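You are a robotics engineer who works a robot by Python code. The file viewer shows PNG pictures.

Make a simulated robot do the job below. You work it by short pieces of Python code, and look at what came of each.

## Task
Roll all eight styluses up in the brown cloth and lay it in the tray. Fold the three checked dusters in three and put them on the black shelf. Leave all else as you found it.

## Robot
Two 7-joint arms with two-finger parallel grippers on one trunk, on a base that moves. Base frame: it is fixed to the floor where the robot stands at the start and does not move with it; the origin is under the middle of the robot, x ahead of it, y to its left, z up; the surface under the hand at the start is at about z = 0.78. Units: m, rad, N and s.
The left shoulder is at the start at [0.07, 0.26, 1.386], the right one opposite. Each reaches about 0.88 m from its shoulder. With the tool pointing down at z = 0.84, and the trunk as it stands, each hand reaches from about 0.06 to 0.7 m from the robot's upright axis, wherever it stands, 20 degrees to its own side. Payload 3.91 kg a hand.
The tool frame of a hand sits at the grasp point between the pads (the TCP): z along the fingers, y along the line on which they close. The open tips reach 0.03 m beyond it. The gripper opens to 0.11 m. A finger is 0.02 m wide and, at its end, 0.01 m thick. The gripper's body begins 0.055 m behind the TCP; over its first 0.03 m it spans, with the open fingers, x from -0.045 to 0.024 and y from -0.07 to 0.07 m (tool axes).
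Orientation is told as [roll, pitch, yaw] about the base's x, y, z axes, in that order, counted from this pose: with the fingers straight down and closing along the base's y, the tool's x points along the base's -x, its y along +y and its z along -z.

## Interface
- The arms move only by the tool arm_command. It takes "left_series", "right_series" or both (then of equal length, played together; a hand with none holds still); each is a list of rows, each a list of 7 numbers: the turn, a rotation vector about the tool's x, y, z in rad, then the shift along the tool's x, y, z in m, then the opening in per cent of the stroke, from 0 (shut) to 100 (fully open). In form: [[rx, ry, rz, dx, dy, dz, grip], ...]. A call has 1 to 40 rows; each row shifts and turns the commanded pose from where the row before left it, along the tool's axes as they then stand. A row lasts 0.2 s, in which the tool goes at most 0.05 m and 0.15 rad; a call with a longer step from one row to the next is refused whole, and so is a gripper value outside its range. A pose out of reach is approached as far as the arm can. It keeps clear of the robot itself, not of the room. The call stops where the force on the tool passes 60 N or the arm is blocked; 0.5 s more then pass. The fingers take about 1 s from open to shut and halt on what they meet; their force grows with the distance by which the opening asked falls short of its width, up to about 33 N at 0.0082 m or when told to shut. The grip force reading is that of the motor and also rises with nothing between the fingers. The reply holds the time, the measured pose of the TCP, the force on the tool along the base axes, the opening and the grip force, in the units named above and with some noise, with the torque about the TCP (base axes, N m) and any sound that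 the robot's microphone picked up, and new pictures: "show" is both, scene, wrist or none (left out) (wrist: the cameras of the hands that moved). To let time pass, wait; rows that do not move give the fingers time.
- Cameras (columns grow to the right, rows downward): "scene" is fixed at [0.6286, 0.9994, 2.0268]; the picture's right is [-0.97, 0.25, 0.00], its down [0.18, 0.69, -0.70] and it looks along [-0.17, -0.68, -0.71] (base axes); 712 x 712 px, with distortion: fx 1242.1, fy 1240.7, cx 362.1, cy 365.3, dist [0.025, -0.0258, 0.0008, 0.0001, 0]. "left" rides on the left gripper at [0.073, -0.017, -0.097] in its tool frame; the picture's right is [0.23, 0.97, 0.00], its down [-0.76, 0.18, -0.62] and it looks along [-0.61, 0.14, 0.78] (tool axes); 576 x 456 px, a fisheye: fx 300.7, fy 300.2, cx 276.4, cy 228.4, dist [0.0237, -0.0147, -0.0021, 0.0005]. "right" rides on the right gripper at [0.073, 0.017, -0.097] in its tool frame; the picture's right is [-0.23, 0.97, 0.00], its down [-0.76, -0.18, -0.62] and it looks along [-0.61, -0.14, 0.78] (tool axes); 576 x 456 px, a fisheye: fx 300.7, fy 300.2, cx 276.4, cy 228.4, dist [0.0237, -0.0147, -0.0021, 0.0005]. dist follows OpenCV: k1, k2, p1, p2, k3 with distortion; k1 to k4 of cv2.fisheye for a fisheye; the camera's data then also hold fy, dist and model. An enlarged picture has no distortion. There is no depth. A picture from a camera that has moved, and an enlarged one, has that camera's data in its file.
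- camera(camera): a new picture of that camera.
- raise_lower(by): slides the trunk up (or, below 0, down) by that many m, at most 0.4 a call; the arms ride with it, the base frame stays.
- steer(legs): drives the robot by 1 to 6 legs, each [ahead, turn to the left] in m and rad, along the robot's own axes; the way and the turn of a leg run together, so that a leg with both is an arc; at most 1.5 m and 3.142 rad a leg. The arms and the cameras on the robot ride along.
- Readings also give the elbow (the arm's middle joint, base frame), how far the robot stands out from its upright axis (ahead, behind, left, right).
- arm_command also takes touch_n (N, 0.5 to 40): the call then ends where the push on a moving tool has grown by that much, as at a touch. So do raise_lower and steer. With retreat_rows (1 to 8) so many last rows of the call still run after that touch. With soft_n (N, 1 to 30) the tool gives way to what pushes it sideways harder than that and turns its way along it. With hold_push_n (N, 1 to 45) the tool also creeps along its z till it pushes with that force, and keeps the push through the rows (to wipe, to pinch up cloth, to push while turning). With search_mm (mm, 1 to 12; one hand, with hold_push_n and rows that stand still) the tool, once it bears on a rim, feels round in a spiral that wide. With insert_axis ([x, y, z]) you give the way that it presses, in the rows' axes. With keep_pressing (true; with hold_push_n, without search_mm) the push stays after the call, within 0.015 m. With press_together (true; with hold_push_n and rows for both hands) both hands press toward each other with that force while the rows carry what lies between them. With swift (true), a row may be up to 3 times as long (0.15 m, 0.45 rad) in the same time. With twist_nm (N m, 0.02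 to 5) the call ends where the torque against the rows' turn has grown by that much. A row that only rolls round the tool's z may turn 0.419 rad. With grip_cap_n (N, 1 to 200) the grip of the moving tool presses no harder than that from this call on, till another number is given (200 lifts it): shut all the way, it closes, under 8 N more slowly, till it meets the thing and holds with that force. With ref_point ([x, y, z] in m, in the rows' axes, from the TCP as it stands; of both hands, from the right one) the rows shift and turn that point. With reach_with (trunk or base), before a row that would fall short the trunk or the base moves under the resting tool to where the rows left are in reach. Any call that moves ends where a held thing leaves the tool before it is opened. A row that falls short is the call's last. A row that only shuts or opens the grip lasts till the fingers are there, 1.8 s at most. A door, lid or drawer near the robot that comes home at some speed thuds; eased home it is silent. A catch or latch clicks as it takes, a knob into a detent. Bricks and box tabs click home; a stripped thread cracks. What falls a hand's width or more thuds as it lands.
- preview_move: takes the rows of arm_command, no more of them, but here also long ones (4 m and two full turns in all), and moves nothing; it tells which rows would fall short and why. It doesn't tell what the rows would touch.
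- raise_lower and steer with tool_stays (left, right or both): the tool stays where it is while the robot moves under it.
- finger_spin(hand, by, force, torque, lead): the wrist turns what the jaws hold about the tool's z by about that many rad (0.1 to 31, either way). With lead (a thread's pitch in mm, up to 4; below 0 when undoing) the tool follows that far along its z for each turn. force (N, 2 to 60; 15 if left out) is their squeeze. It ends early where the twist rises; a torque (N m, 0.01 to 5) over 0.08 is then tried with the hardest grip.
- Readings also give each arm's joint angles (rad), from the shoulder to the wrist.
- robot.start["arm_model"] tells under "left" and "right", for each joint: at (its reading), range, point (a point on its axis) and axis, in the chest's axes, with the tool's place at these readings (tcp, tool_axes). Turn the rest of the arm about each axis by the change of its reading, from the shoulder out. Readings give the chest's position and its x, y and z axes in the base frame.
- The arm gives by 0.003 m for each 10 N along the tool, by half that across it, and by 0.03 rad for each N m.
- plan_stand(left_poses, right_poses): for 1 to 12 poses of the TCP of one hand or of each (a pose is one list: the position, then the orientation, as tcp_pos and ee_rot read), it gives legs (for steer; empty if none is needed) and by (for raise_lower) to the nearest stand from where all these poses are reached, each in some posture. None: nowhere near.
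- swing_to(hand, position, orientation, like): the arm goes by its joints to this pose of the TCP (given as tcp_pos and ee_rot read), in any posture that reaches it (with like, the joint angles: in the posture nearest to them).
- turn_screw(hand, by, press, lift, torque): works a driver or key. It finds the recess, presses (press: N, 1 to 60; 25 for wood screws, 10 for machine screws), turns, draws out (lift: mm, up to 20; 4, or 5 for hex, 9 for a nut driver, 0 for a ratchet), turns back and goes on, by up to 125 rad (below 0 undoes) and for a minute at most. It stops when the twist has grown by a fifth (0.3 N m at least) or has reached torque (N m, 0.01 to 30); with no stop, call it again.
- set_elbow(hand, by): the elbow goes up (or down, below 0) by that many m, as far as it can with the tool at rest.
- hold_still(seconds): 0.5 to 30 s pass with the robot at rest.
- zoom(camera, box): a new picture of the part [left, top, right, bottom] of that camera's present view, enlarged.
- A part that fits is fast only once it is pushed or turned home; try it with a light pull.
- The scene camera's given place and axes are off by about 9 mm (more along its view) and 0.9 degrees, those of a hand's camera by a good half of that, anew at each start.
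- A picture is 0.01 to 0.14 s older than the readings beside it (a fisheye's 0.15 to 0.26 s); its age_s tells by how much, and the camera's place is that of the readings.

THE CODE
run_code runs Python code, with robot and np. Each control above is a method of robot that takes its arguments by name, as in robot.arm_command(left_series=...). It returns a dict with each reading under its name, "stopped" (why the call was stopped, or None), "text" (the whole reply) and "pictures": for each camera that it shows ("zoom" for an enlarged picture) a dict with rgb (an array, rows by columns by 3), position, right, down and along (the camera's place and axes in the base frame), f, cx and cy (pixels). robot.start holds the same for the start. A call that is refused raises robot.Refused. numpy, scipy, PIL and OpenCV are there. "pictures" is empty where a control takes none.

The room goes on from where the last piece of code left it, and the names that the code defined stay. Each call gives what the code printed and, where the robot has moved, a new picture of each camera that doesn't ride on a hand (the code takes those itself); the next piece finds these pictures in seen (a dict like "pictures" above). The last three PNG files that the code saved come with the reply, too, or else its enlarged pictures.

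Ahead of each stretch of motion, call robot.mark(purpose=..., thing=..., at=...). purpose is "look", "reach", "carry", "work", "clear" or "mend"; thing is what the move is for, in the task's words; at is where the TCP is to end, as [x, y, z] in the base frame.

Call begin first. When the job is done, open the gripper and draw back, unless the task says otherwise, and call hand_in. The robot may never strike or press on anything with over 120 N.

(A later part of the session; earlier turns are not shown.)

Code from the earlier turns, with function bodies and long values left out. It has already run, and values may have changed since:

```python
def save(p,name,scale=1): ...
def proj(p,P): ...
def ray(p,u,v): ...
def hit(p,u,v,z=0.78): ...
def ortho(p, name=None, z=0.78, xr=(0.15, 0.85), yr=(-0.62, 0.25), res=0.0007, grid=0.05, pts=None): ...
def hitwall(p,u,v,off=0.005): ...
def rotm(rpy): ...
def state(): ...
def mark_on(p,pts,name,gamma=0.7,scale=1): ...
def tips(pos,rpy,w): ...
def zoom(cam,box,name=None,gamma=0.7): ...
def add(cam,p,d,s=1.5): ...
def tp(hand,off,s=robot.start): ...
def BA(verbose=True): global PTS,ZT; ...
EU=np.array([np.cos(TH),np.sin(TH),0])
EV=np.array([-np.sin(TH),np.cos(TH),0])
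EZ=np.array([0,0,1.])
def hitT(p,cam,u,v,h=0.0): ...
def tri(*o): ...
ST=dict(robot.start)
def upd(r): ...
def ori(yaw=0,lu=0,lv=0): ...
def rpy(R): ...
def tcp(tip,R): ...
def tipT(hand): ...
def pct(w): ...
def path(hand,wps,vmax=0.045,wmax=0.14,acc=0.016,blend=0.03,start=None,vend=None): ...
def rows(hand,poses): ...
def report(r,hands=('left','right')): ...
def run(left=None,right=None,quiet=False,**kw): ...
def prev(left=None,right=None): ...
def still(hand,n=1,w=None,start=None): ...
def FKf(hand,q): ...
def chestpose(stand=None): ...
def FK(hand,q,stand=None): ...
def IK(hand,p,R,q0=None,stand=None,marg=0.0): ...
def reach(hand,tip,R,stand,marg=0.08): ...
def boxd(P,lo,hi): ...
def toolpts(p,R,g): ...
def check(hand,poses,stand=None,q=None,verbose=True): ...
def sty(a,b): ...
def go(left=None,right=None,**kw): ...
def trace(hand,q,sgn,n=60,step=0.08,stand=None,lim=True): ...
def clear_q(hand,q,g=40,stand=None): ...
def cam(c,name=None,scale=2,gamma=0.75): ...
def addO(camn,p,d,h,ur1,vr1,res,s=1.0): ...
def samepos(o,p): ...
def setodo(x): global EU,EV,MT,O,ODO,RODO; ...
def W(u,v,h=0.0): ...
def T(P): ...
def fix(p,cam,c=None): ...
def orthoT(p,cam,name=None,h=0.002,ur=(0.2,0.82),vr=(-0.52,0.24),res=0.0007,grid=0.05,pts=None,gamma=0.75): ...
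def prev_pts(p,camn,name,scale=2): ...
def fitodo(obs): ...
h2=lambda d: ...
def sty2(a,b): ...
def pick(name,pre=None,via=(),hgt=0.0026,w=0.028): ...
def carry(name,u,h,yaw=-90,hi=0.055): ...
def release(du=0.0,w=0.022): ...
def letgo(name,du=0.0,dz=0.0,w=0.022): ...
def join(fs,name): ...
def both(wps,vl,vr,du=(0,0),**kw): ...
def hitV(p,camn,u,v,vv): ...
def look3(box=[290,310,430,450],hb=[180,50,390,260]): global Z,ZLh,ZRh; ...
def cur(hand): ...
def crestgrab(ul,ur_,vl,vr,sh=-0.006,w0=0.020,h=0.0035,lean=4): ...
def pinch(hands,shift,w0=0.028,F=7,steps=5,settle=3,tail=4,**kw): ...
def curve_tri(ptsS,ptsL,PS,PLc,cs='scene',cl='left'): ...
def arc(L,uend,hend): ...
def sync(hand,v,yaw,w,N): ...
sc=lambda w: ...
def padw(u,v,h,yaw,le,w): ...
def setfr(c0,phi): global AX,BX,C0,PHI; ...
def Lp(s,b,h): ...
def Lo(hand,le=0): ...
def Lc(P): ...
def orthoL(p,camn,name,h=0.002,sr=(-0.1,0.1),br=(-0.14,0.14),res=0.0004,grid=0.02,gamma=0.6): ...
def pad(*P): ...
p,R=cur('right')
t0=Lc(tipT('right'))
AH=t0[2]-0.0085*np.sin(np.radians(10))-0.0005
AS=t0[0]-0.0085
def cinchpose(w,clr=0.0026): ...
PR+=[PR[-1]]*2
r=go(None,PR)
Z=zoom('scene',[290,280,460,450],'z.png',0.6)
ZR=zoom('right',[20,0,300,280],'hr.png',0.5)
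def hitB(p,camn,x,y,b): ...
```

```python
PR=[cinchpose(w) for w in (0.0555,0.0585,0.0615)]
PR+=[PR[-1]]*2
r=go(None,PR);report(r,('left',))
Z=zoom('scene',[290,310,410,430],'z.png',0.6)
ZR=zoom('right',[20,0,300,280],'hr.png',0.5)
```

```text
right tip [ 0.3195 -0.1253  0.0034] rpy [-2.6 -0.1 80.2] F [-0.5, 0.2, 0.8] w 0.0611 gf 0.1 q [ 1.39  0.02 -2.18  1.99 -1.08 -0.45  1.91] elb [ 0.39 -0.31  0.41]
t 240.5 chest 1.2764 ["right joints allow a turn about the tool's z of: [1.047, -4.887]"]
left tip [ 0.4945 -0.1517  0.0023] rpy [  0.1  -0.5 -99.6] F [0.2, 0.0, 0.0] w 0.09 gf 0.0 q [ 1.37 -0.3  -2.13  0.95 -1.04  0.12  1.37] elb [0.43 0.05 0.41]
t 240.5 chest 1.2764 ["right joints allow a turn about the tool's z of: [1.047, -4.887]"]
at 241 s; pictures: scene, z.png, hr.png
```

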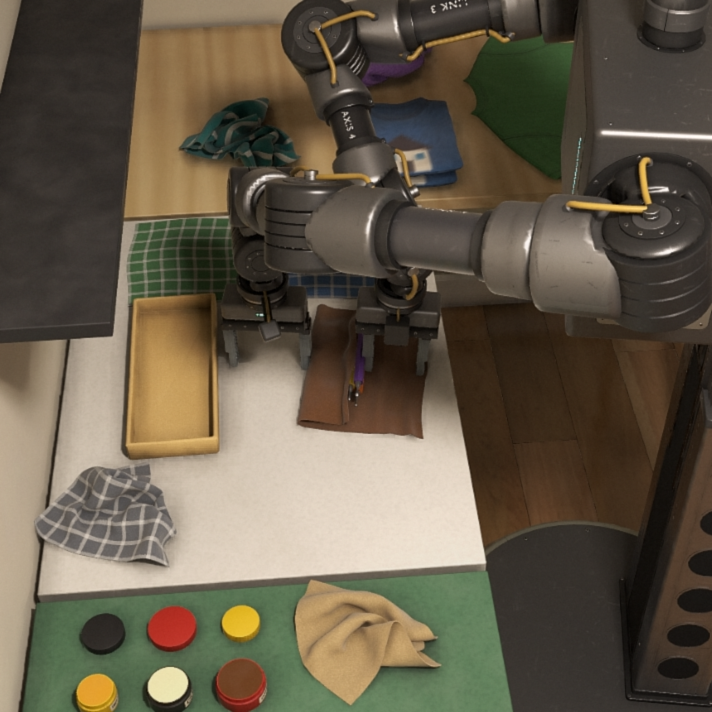

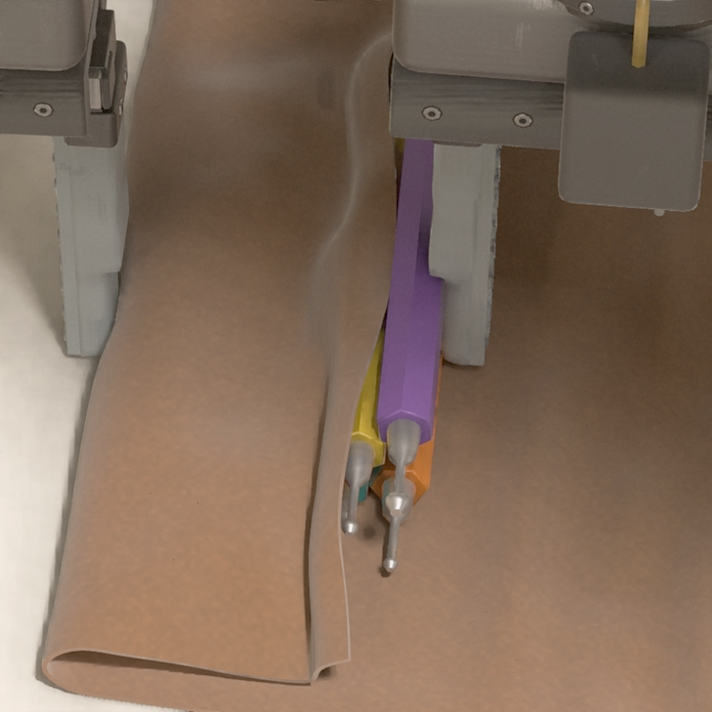

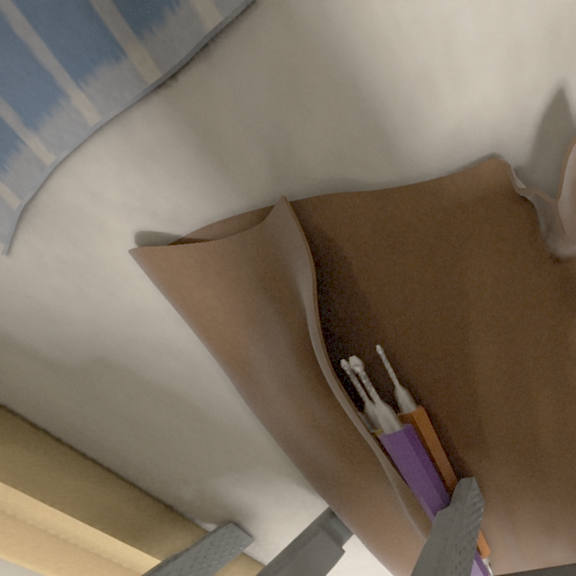

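```python
s0=Lc(tipT('left'))[0];print(s0)
PL=path('left',[(Lp(s0-0.003,0,0.0065),Lo('left'),0.09),(Lp(s0-0.009,0,0.0125),Lo('left'),0.09),(Lp(s0-0.014,0,0.0135),Lo('left'),0.09)],vmax=0.003,blend=0.002,acc=0.003)
PL+=[PL[-1]]*2
robot.mark(purpose='mend',thing='styluses',at=list(map(float,PL[-1][0])))
r=go(PL,None);report(r,('right',))
Z=zoom('scene',[290,310,410,430],'z.png',0.6)
ZR=zoom('right',[20,0,300,280],'hr.png',0.5)
HL=cam('left','hl.png',gamma=0.6)
```

```text
0.1431
left tip [ 0.4813 -0.1483  0.0143] rpy [  0.6   0.1 -99.5] F [6.1, -2.2, 0.6] w 0.0889 gf 0.1 q [ 1.4  -0.28 -2.09  1.05 -1.08  0.07  1.42] elb [0.44 0.06 0.42]
t 242.6 chest 1.2764 ["left joints allow a turn about the tool's z of: [1.745, -1.92]"]
right tip [ 0.3197 -0.1249  0.0027] rpy [-2.5 -0.1 80.3] F [-7.3, 2.4, 4.4] w 0.0601 gf 0.1 q [ 1.39  0.02 -2.18  2.   -1.09 -0.45  1.92] elb [ 0.39 -0.31  0.41]
t 242.6 chest 1.2764 ["left joints allow a turn about the tool's z of: [1.745, -1.92]"]
at 244 s; pictures: scene, z.png, hr.png, hl.png
```

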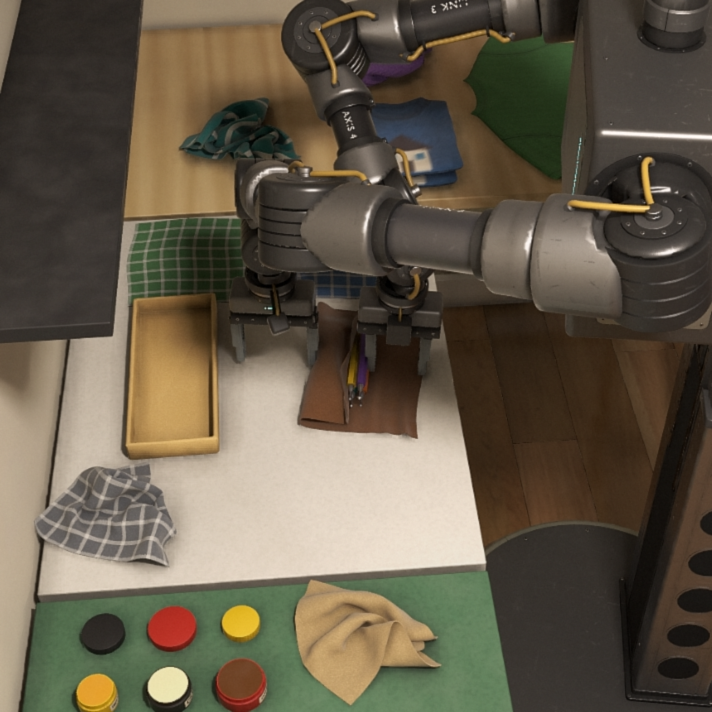

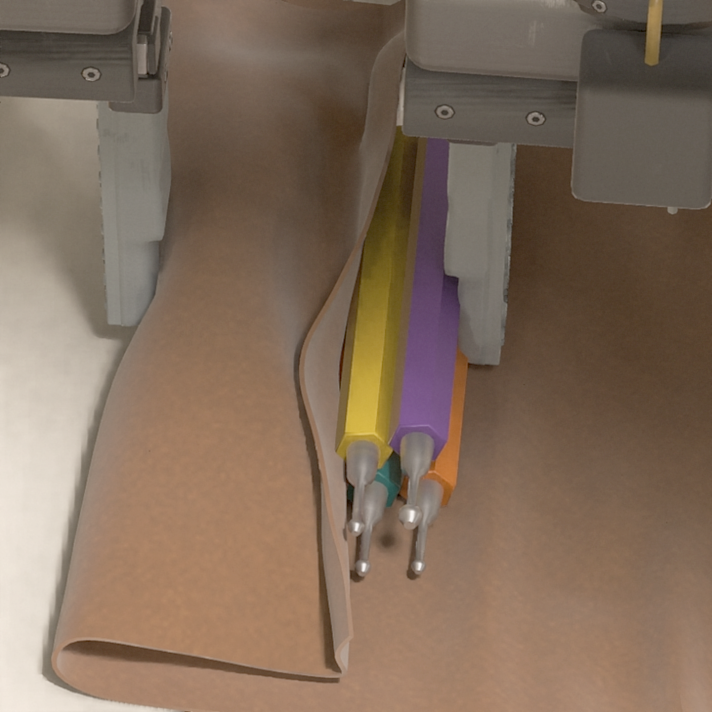

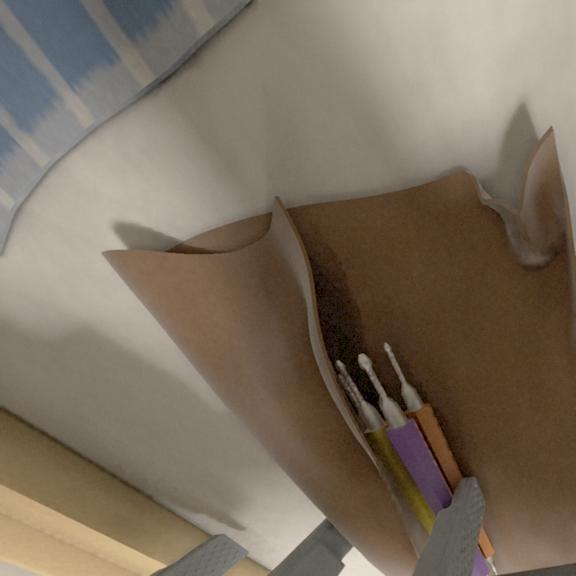

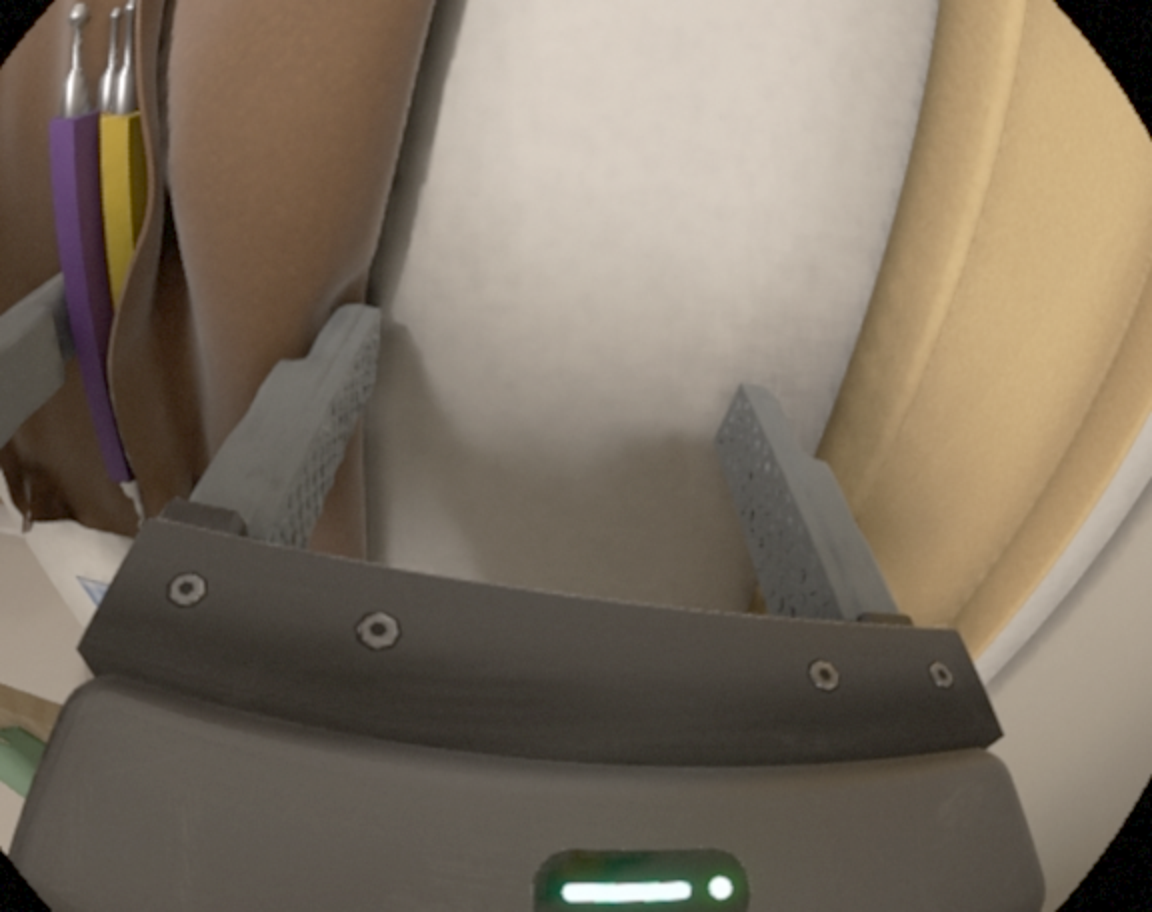

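```python
def rayL(p,camn,x,y,hs=(0.01,0.02,0.03,0.04)): return [Lc(hitT(p,camn,x,y,h)) for h in hs]
print('left bump',rayL(HL,'left',178/2,250/2));print('left bump',rayL(HL,'left',203/2,400/2))
print('left fold',rayL(HL,'left',392/2,170/2,(0.003,0.008,0.014,0.02)));print('left fold',rayL(HL,'left',420/2,50/2,(0.003,0.008,0.014,0.02)))
print('right far',rayL(ZR,'right',270,475));print('right far',rayL(ZR,'right',225,410))
print('scene fold',rayL(Z,'scene',118,375,(0.008,0.02)),rayL(Z,'scene',92,470,(0.008,0.02)))
for n_,(x,y) in dict(purple=(409,514),orange=(417,567),yellow=(356,526),teal=(362,568)).items(): print(n_,hitB(Z,'scene',x,y,0.075))
for e in curve_tri([(395,130),(378,200),(355,265),(320,320),(301,360),(308,420),(322,520),(333,665)],[(300,235),(312,300),(316,345),(345,420),(375,465),(400,510)],Z,ZR,'scene','right'): print('hem',Lc(e))
```

```text
left bump [array([0.0313, 0.0158, 0.01  ]), array([0.0375, 0.0201, 0.02  ]), array([0.0437, 0.0245, 0.03  ]), array([0.0498, 0.0288, 0.04  ])]
left bump [array([ 0.035 , -0.0298,  0.01  ]), array([ 0.0409, -0.022 ,  0.02  ]), array([ 0.0468, -0.0142,  0.03  ]), array([ 0.0527, -0.0064,  0.04  ])]
left fold [array([0.0843, 0.04  , 0.003 ]), array([0.0853, 0.0412, 0.008 ]), array([0.0866, 0.0426, 0.014 ]), array([0.0878, 0.0441, 0.02  ])]
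left fold [array([0.0862, 0.0686, 0.003 ]), array([0.0872, 0.0688, 0.008 ]), array([0.0883, 0.069 , 0.014 ]), array([0.0895, 0.0692, 0.02  ])]
right far [array([ 0.1057, -0.0389,  0.01  ]), array([ 0.0921, -0.0416,  0.02  ]), array([ 0.0786, -0.0443,  0.03  ]), array([ 0.065, -0.047,  0.04 ])]
right far [array([ 0.0959, -0.0726,  0.01  ]), array([ 0.0831, -0.0725,  0.02  ]), array([ 0.0704, -0.0723,  0.03  ]), array([ 0.0576, -0.0722,  0.04  ])]
scene fold [array([0.0825, 0.0207, 0.008 ]), array([0.0808, 0.0323, 0.02  ])] [array([0.0854, 0.0519, 0.008 ]), array([0.0837, 0.0633, 0.02  ])]
purple [0.0094 0.075  0.0224]
orange [0.0078 0.075  0.0047]
yellow [0.0217 0.075  0.0176]
teal [0.0205 0.075  0.0035]
hem [ 0.0212 -0.1127  0.    ]
hem [ 0.0257 -0.0959  0.007 ]
hem [ 0.0242 -0.0822  0.0215]
hem [ 0.0224 -0.0584  0.0335]
hem [ 0.0209 -0.0396  0.0355]
hem [ 0.0226 -0.0161  0.0365]
at 244 s; pictures: none, as the robot has not moved
```

```python
PL=path('left',[(Lp(s0-0.014,0,0.019),Lo('left'),0.09),(Lp(s0-0.017,0,0.021),Lo('left'),0.09)],vmax=0.002,blend=0.002,acc=0.003,start=PL[-1])
PL+=[PL[-1]]*2
r=go(PL,None);report(r,('right',))
Z=zoom('scene',[290,310,410,430],'z.png',0.6)
ZR=zoom('right',[20,0,300,280],'hr.png',0.5)
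HL=cam('left','hl.png',gamma=0.6)
```

```text
left tip [ 0.4769 -0.1482  0.0212] rpy [ -0.2   0.  -99.8] F [6.8, -2.4, 2.9] w 0.0889 gf 0.1 q [ 1.41 -0.27 -2.08  1.07 -1.09  0.08  1.43] elb [0.44 0.06 0.42]
t 248.3 chest 1.2765 ["left joints allow a turn about the tool's z of: [1.92, -1.92]"]
right tip [ 0.3192 -0.1248  0.0026] rpy [-2.3 -0.2 80.4] F [-8.5, 3.1, 5.3] w 0.0598 gf 0.1 q [ 1.39  0.02 -2.18  2.   -1.08 -0.45  1.91] elb [ 0.39 -0.31  0.41]
t 248.3 chest 1.2765 ["left joints allow a turn about the tool's z of: [1.92, -1.92]"]
at 249 s; pictures: scene, z.png, hr.png, hl.png
```

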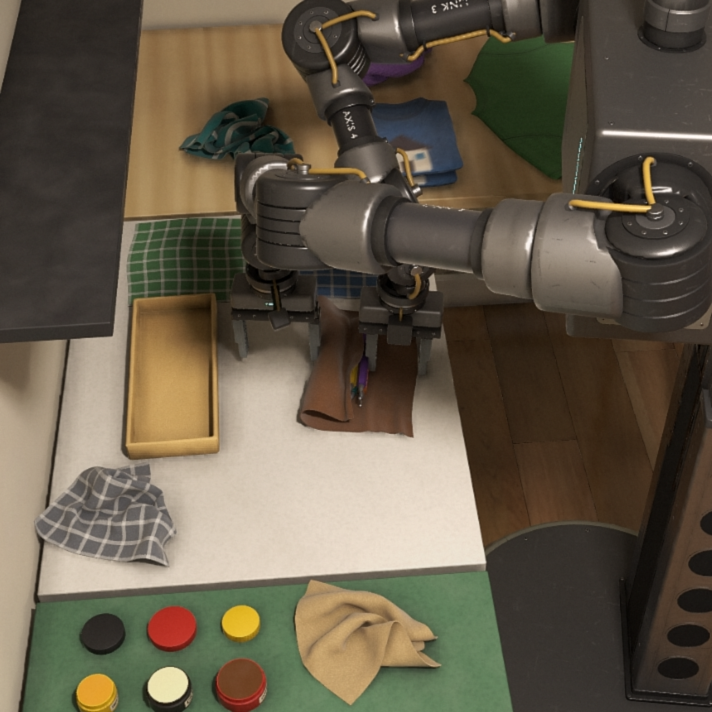

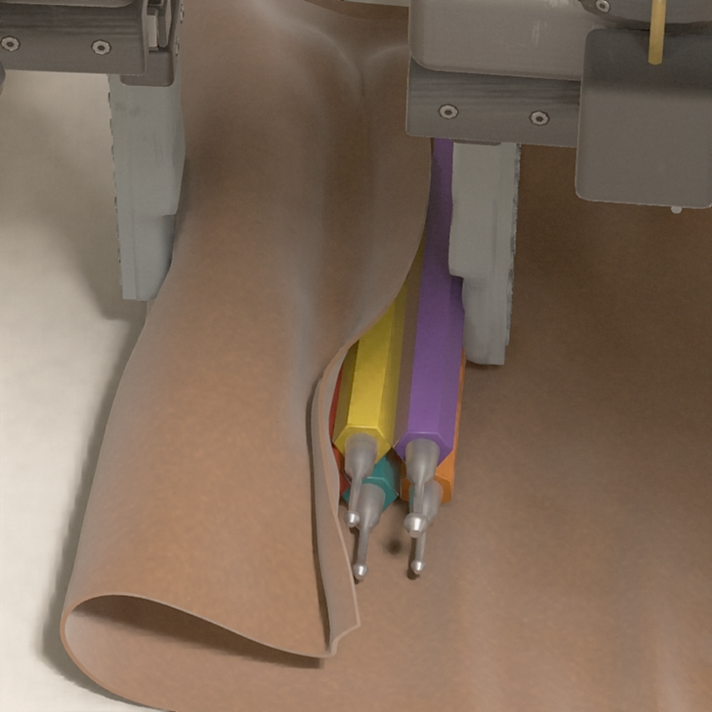

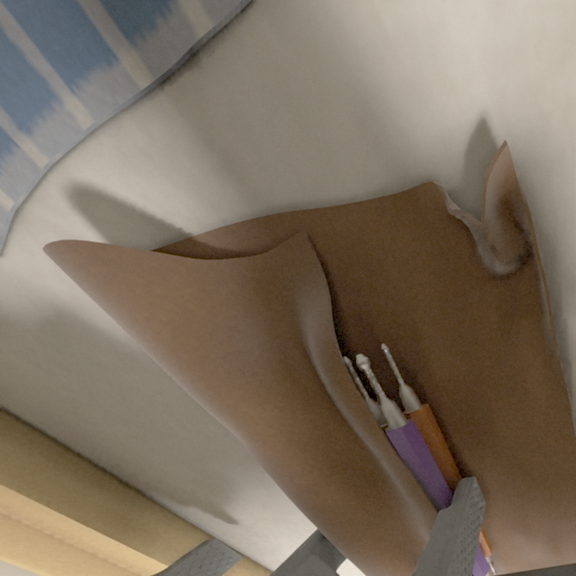

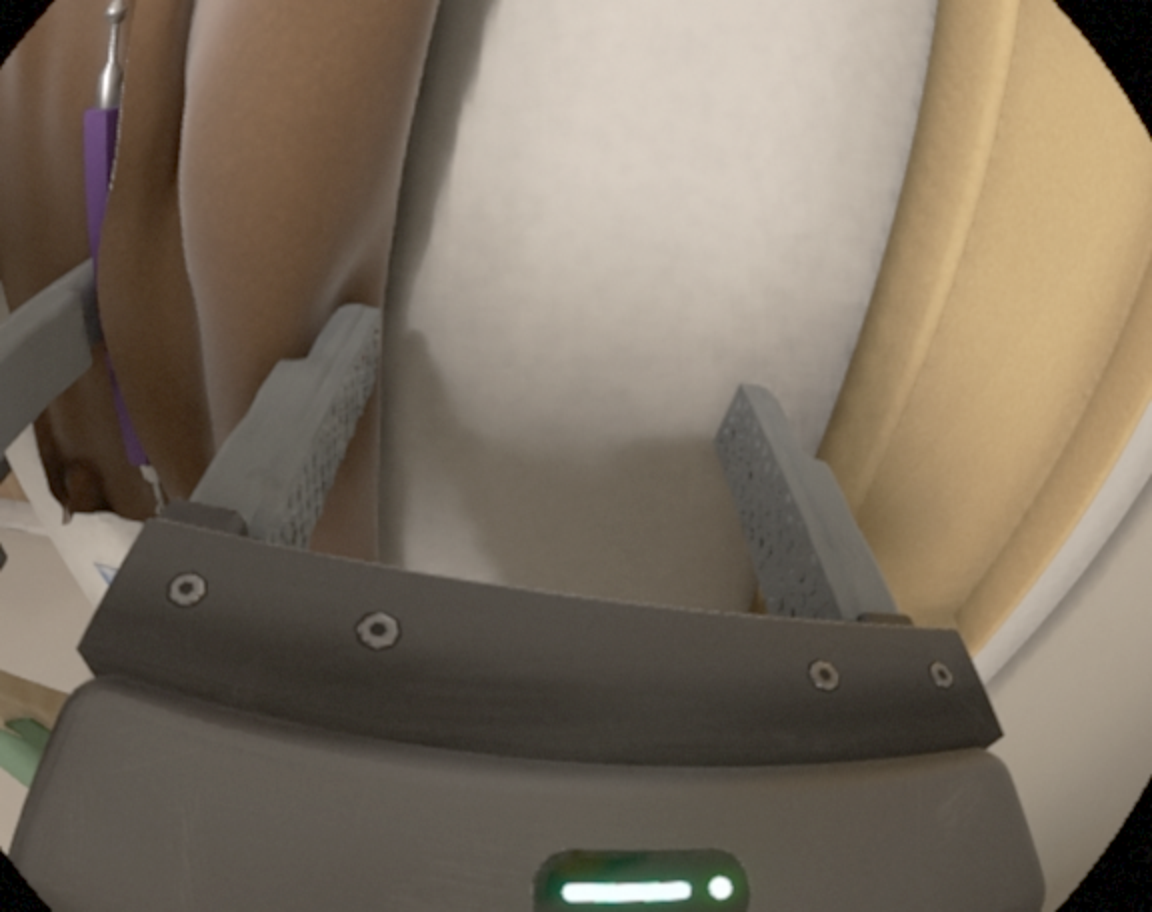

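```python
def FL(hand):
    F=np.array(ST[hand+'_contact_force']);return np.array([F@(EU*AX[0]+EV*AX[1]),F[2]])
sc_,hc_=s0-0.017,0.021
last=PL[-1]
for k in range(4):
    F=FL('left')-[0.3,0];m=np.linalg.norm(F);th=np.arctan2(F[1],F[0]);print(k,round(m,1),round(np.degrees(th)),round(sc_,4),round(hc_,4))
    if m<1.0 or th>np.radians(52): break
    a=th+np.radians(5);rad=(m-3.5)*0.00055
    sc_+=-0.008*np.sin(a)+rad*np.cos(th);hc_+=0.008*np.cos(a)+rad*np.sin(th)
    PL=path('left',[(Lp(sc_,0,hc_),Lo('left'),0.09)],vmax=0.004,acc=0.004,start=last);last=PL[-1]
    r=go(PL,None,quiet=True)
report(r)
Z=zoom('scene',[290,310,410,430],'z.png',0.6)
ZR=zoom('right',[20,0,300,280],'hr.png',0.5)
HL=cam('left','hl.png',gamma=0.6)
```

```text
0 7.5 23 0.1261 0.021
1 0.3 -159 0.1244 0.0289
left tip [ 0.4769 -0.1492  0.0283] rpy [  -0.4    0.  -100. ] F [0.0, -0.1, -0.1] w 0.09 gf 0.1 q [ 1.42 -0.27 -2.06  1.1  -1.1   0.08  1.44] elb [0.44 0.06 0.43]
right tip [ 0.3196 -0.1253  0.0034] rpy [-2.7 -0.1 80.2] F [-0.4, -0.1, 0.3] w 0.0611 gf 0.1 q [ 1.39  0.02 -2.18  1.99 -1.08 -0.46  1.91] elb [ 0.39 -0.31  0.41]
t 249.9 chest 1.2763 ["left joints allow a turn about the tool's z of: [2.094, -1.745]"]
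at 251 s; pictures: scene, z.png, hr.png, hl.png
```

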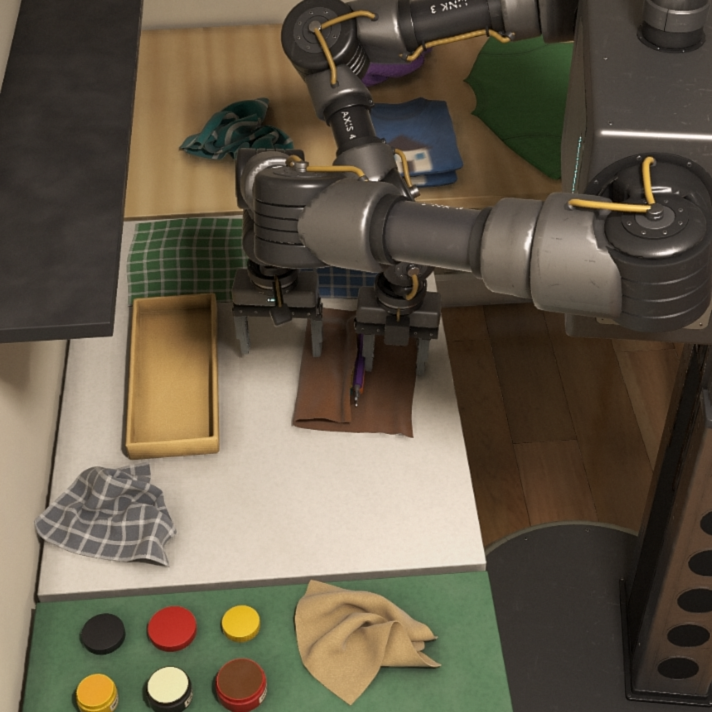

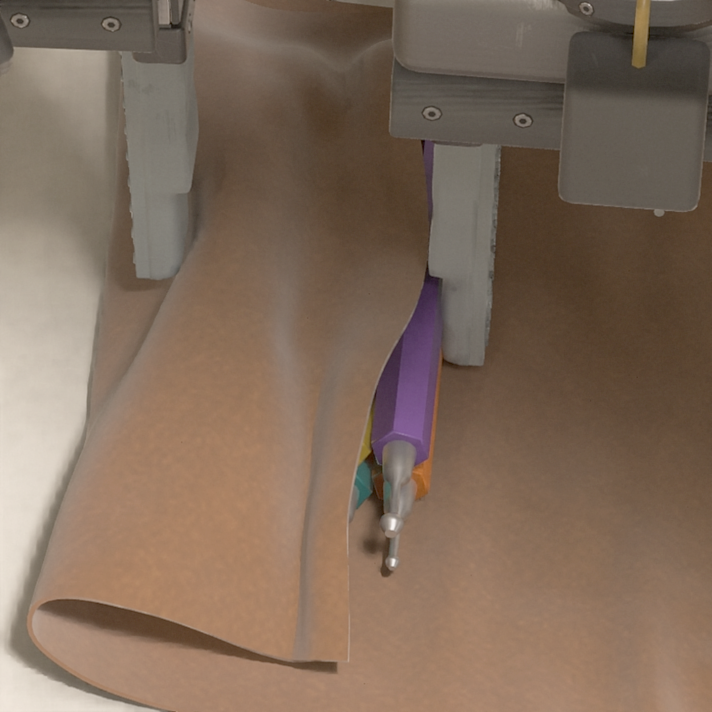

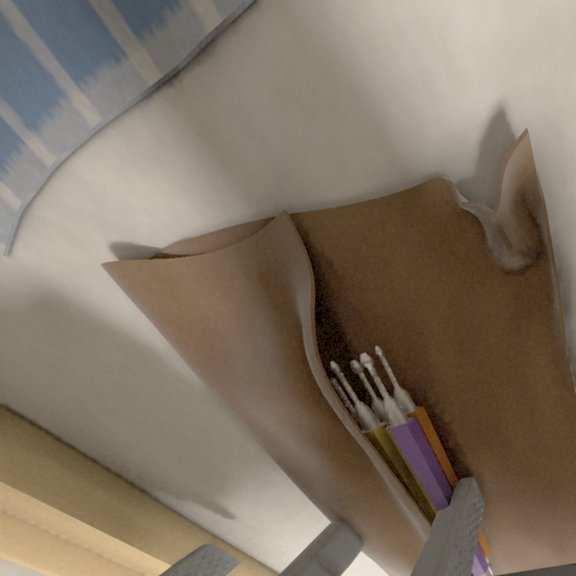

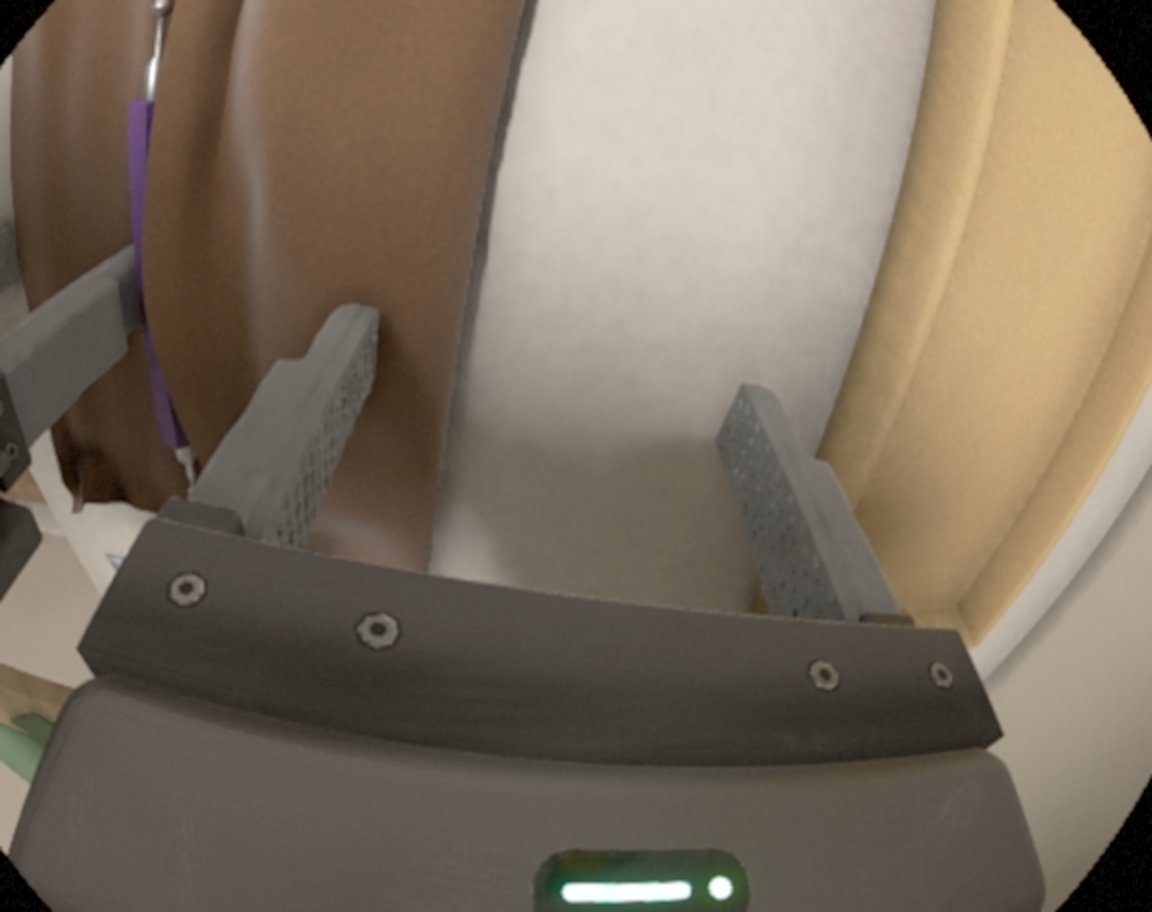

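```python
def lf(face,h,w): return (Lp(face+0.011+w/2,0,h),Lo('left'),w)
PL=path('left',[lf(0.072,0.036,0.088),lf(0.099,0.034,0.075),lf(0.099,0.002,0.075)],vmax=0.014,blend=0.008,acc=0.006)
robot.mark(purpose='mend',thing='styluses',at=list(map(float,tcp(*lf(0.062,0.002,0.095)[:2]))))
r=go(PL,None,quiet=True)
PL=path('left',[lf(0.084,0.002,0.095),lf(0.062,0.002,0.095)],vmax=0.004,blend=0.002,acc=0.004,start=PL[-1])
r=go(PL,None,touch_n=13);report(r,('right',));print('face',Lc(tipT('left'))[0]-0.011-ST['left_grip_width']/2)
Z=zoom('scene',[290,310,410,430],'z.png',0.6)
ZR=zoom('right',[20,0,300,280],'hr.png',0.5)
HL=cam('left','hl.png',gamma=0.6)
```

```text
left tip [ 0.4725 -0.1485  0.0021] rpy [ -0.2   0.  -99.9] F [2.0, -0.7, -0.1] w 0.0946 gf 0.1 q [ 1.36 -0.28 -2.08  1.04 -1.08  0.05  1.41] elb [0.43 0.06 0.41]
t 254.3 chest 1.2763 ["left joints allow a turn about the tool's z of: [1.745, -1.92]"]
right tip [ 0.3192 -0.1253  0.0032] rpy [-2.6 -0.1 80.3] F [-1.7, 0.5, 0.1] w 0.0608 gf 0.1 q [ 1.39  0.02 -2.18  1.99 -1.08 -0.45  1.91] elb [ 0.39 -0.31  0.41]
t 254.3 chest 1.2763 ["left joints allow a turn about the tool's z of: [1.745, -1.92]"]
face 0.06259999999999999
at 255 s; pictures: scene, z.png, hr.png, hl.png
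```

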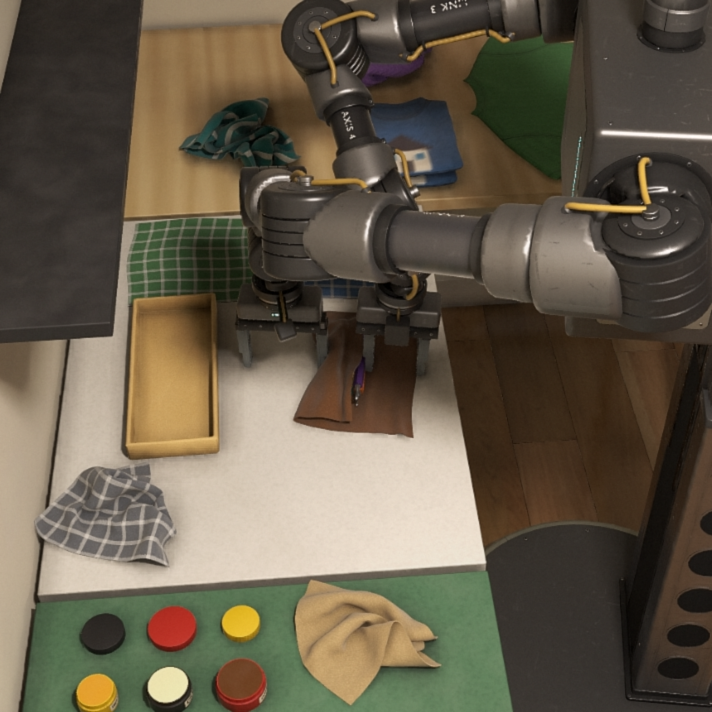

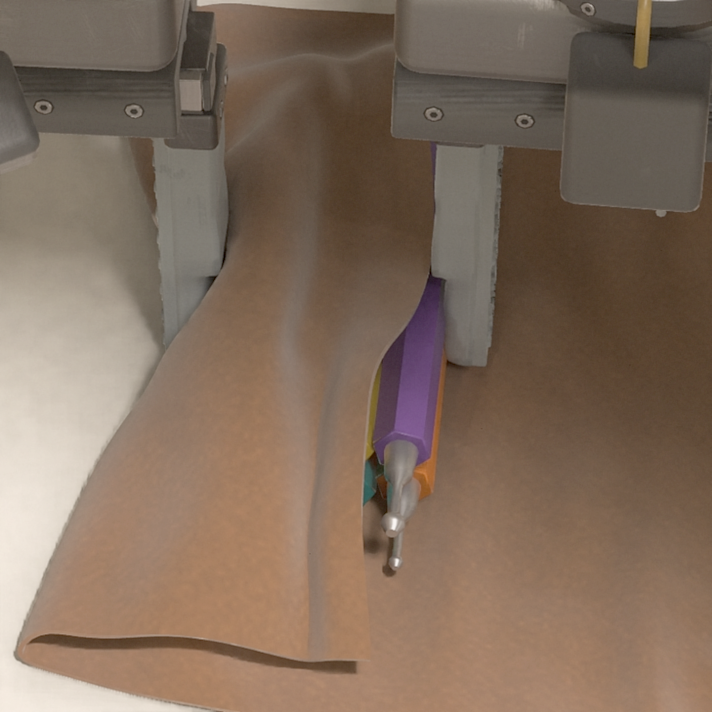

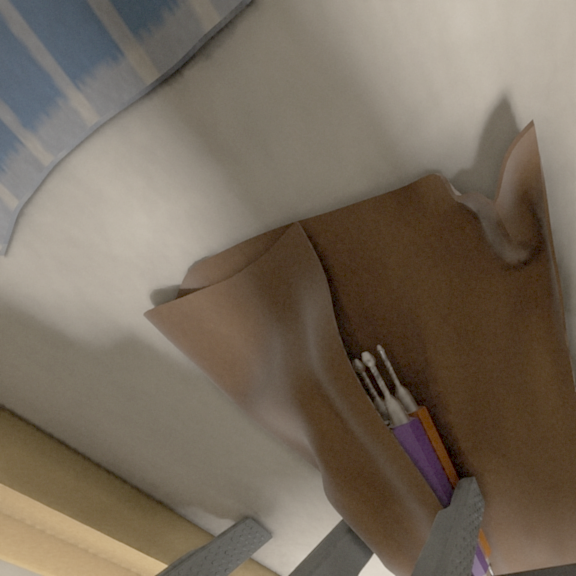

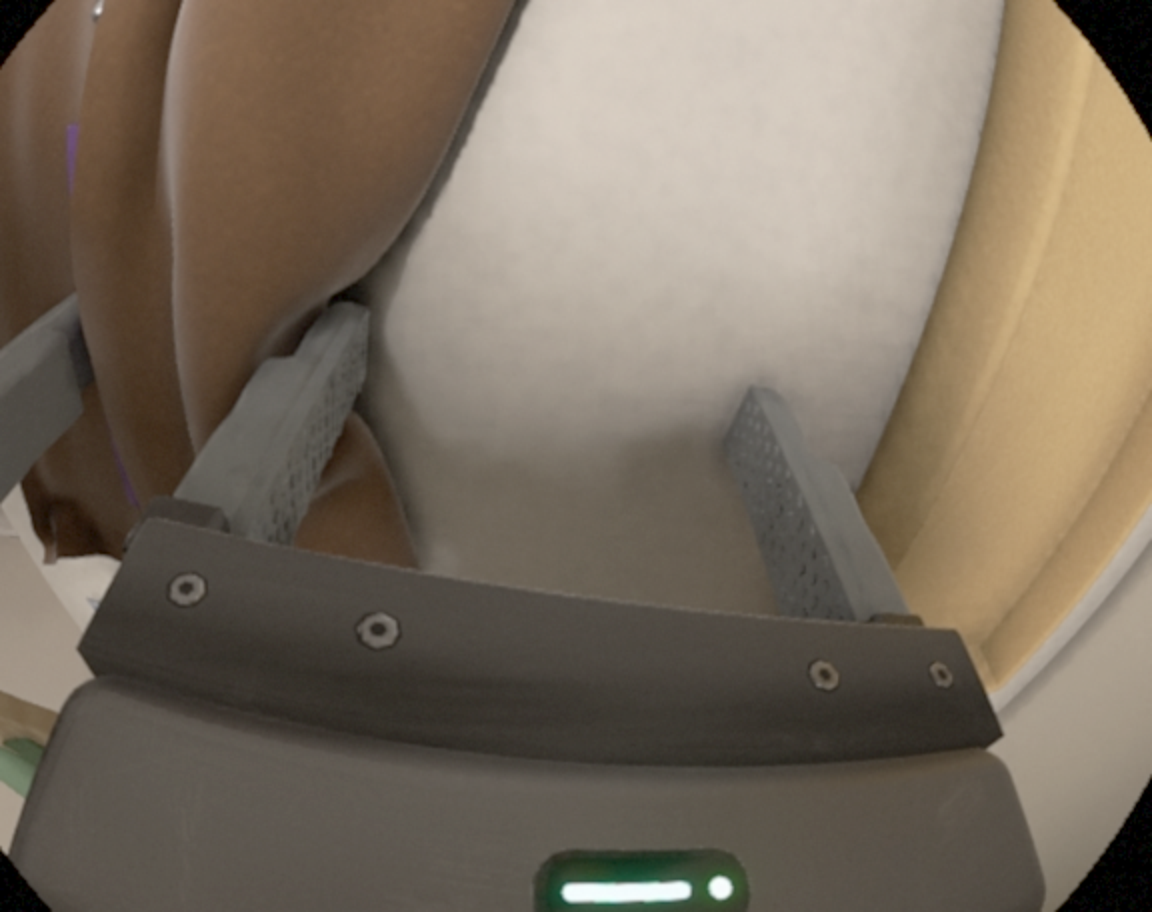

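```python
AH-=0.0008
ws=np.linspace(0.061,0.086,9)[1:]
PR=[cinchpose(0.061)];PL=[]
def lfp(face,h,w): t,R,_=lf(face,h,w);return (tcp(t,R),R,pct(w))
PL=[lfp(0.0625,0.002,0.095)]
for i,w in enumerate(ws):
    PR.append(cinchpose(w));PL.append(lfp(0.0625+(w-0.061),0.002,0.095-0.0033*(i+1)*0.5 if i%2 else 0.095-0.0033*i*0.5))
pad(PL,PR);pad(PL,PR)
print([Lc(T(p[0]))[0]+0.011+p[2]*0.11/200 for p in PL[-2:]])
robot.mark(purpose='mend',thing='styluses',at=list(map(float,PR[-1][0])))
r=go(PL,PR);print('face',Lc(tipT('left'))[0]-0.011-ST['left_grip_width']/2,Lc(tipT('right'))[0]+0.011+ST['right_grip_width']/2)
Z=zoom('scene',[280,310,400,430],'z.png',0.6)
ZR=zoom('right',[0,0,300,300],'hr.png',0.5)
HL=cam('left','hl.png',gamma=0.6)
```

```text
[np.float64(0.1913), np.float64(0.1913)]
left tip [ 0.4908 -0.1502  0.0022] rpy [  0.1   0.  -99.7] F [0.3, 0.1, -0.2] w 0.0819 gf 0.1 q [ 1.36 -0.3  -2.1   0.96 -1.08  0.09  1.35] elb [0.43 0.05 0.41]
right tip [ 0.3314 -0.127   0.0009] rpy [-1.1  0.  80.2] F [-0.9, 0.3, 2.9] w 0.0855 gf 0.1 q [ 1.39  0.04 -2.17  1.94 -1.06 -0.4   1.84] elb [ 0.39 -0.32  0.41]
t 257.0 chest 1.2763 ["left joints allow a turn about the tool's z of: [4.712, -2.094]", "right joints allow a turn about the tool's z of: [1.222, -4.887]"]
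face 0.08735 0.031950000000000006
at 257 s; pictures: scene, z.png, hr.png, hl.png
```

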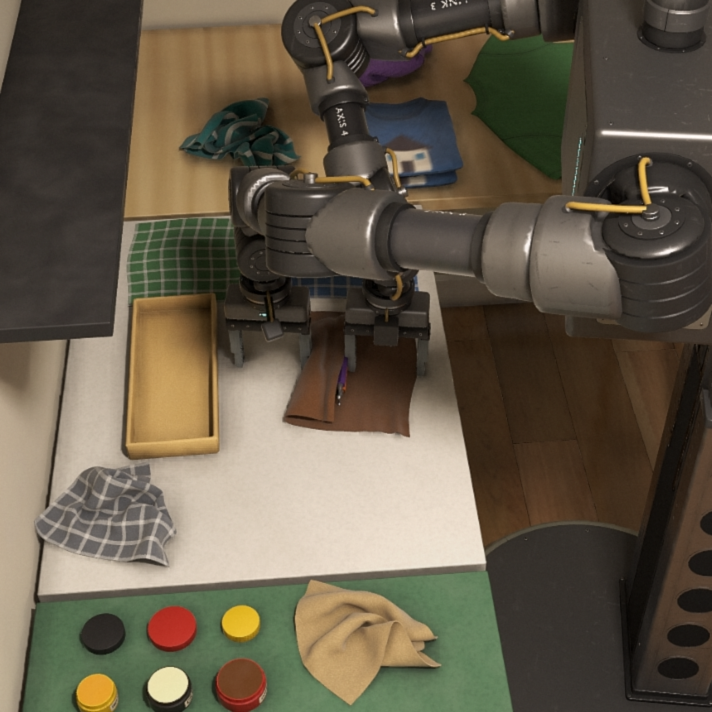

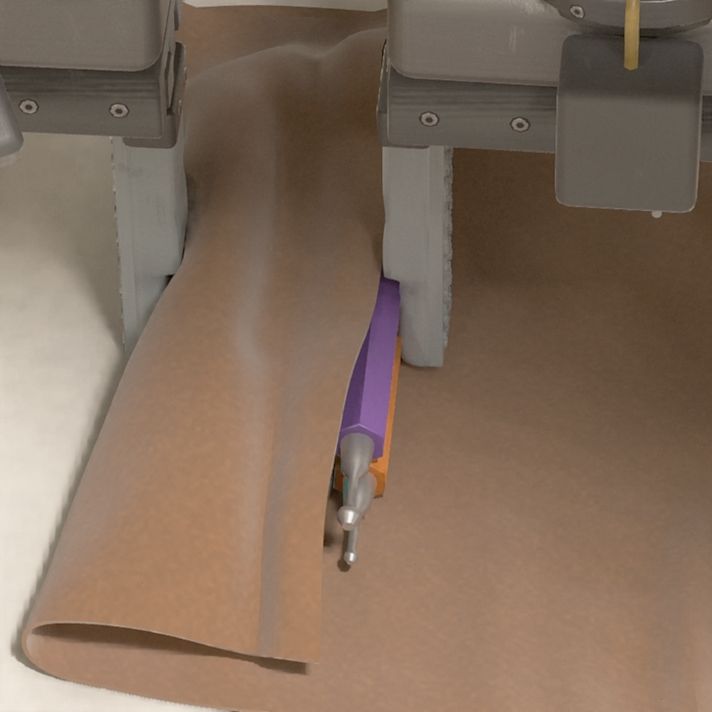

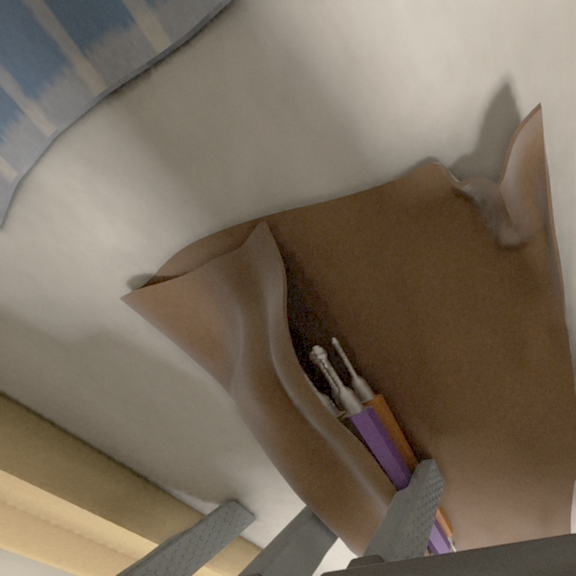

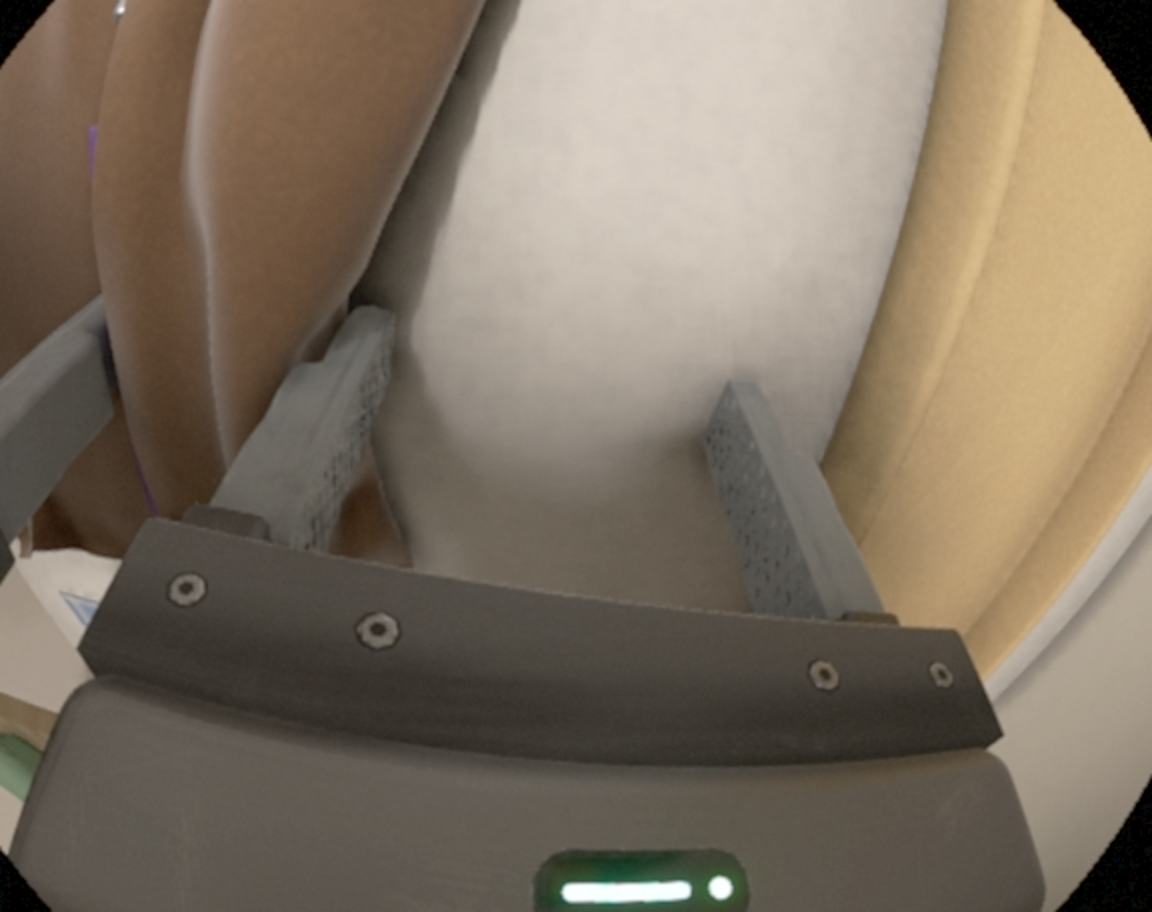

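```python
hs=(0.02,0.03,0.04,0.05)
print('left bump',rayL(HL,'left',197/2,215/2,hs));print('left bump',rayL(HL,'left',210/2,330/2,hs))
print('right far',rayL(ZR,'right',278,470,hs));print('right far',rayL(ZR,'right',320,525,hs))
print('left fold',rayL(HL,'left',405/2,180/2,(0.003,0.008,0.014,0.02)))
for n_,(x,y) in dict(purple=(348,515),orange=(350,558)).items(): print(n_,hitB(Z,'scene',x,y,0.075))
for e in curve_tri([(384,150),(383,250),(372,320),(350,385),(335,450),(324,530),(318,660)],[(287,280),(292,350),(318,400),(360,450),(395,495)],Z,ZR,'scene','right'): print('hem',Lc(e))
Zs=zoom('scene',[270,290,440,460],None)
orthoL(Zs,'scene','a.png',h=0.003,sr=(-0.1,0.13))
```

```text
left bump [array([0.0572, 0.0334, 0.02  ]), array([0.063, 0.037, 0.03 ]), array([0.0689, 0.0406, 0.04  ]), array([0.0747, 0.0442, 0.05  ])]
left bump [array([0.059 , 0.0069, 0.02  ]), array([0.0647, 0.0129, 0.03  ]), array([0.0703, 0.0189, 0.04  ]), array([0.076 , 0.0249, 0.05  ])]
right far [array([ 0.0986, -0.0323,  0.02  ]), array([ 0.0859, -0.0359,  0.03  ]), array([ 0.0731, -0.0396,  0.04  ]), array([ 0.0603, -0.0432,  0.05  ])]
right far [array([0.1069, 0.0106, 0.02  ]), array([0.0933, 0.0029, 0.03  ]), array([ 0.0798, -0.0047,  0.04  ]), array([ 0.0662, -0.0124,  0.05  ])]
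left fold [array([0.0971, 0.0409, 0.003 ]), array([0.098 , 0.0421, 0.008 ]), array([0.0991, 0.0436, 0.014 ]), array([0.1003, 0.0452, 0.02  ])]
purple [0.0371 0.075  0.0203]
orange [0.037  0.075  0.0058]
hem [ 0.0433 -0.099   0.003 ]
hem [ 0.0411 -0.0773  0.027 ]
hem [ 0.0395 -0.0604  0.033 ]
hem [ 0.0375 -0.0368  0.0315]
hem [ 0.0357 -0.0087  0.031 ]
at 257 s; pictures: a.png
```

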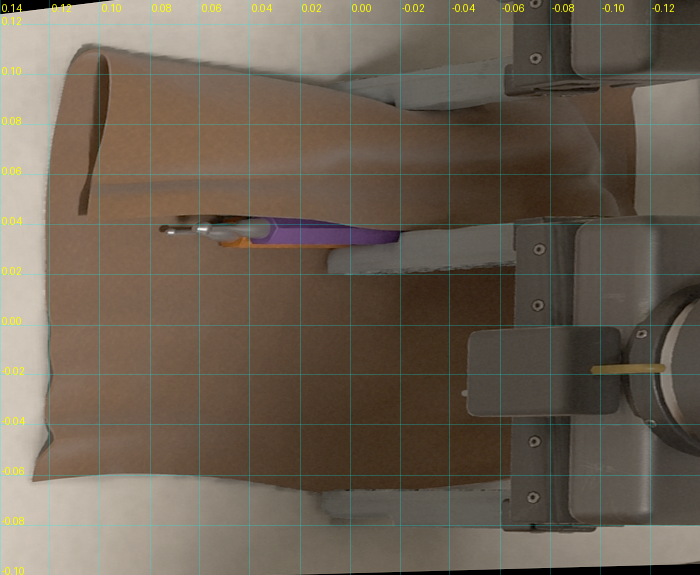

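```python
PR=[cinchpose(0.082),cinchpose(0.077),cinchpose(0.070)]
PR+=path('right',[(Lp(-0.034,0,0.03),Lo('right',-1),0.06),(Lp(-0.045,-0.17,0.05),Lo('right',0),0.028)],vmax=0.035,blend=0.02,acc=0.012,start=PR[-1])
PL=still('left',3)+path('left',[lf(0.097,0.005,0.075),lf(0.103,0.035,0.06),(Lp(0.11,0,0.062),Lo('left'),0.0),(Lp(0.074,0,0.062),Lo('left'),0.0),(Lp(0.074,0,0.052),Lo('left'),0.0)],vmax=0.014,blend=0.012,acc=0.005)
pad(PL,PR);check('left',PL);check('right',PR)
print([float(round(np.linalg.norm(T(a[0])[:2]-T(b[0])[:2]),3)) for a,b in zip(PL,PR)])
robot.mark(purpose='mend',thing='brown cloth',at=list(map(float,PL[-1][0])))
r=go(PL,PR)
Z=zoom('scene',[270,300,420,450],'z.png',0.6)
HL=cam('left','hl.png',gamma=0.6)
ZR=zoom('right',[30,150,300,420],'hr.png',0.5)
```

```text
left 17 {'shelf': 0.103, 'wall': 0.2299, 'table': 0.0021, 'ik': 0.0001} q end [ 1.44 -0.22 -1.97  1.38 -1.19 -0.05  1.63]
right 17 {'shelf': 0.1625, 'wall': 0.3195, 'table': 0.0003, 'ik': 0.0001} q end [ 1.52  0.53 -2.25  2.3  -1.03 -0.48  1.62]
[0.164, 0.166, 0.17, 0.173, 0.179, 0.183, 0.189, 0.196, 0.204, 0.21, 0.213, 0.213, 0.211, 0.208, 0.208, 0.208, 0.208]
left tip [ 0.426  -0.141   0.0522] rpy [ -0.1  -0.1 -99.7] F [0.2, 0.0, 0.2] w 0.0 gf 24.8 q [ 1.45 -0.22 -1.98  1.38 -1.17 -0.04  1.64] elb [0.45 0.07 0.44]
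right tip [ 0.2833 -0.2911  0.0507] rpy [-0.5  0.1 80.2] F [0.0, -0.1, 0.1] w 0.0276 gf 0.0 q [ 1.49  0.55 -2.2   2.31 -1.09 -0.5   1.64] elb [ 0.32 -0.5   0.45]
t 260.5 chest 1.2757 ["left joints allow a turn about the tool's z of: [4.887, -1.396]", "right joints allow a turn about the tool's z of: [1.222, -4.538]"]
at 261 s; pictures: scene, z.png, hl.png, hr.png
```

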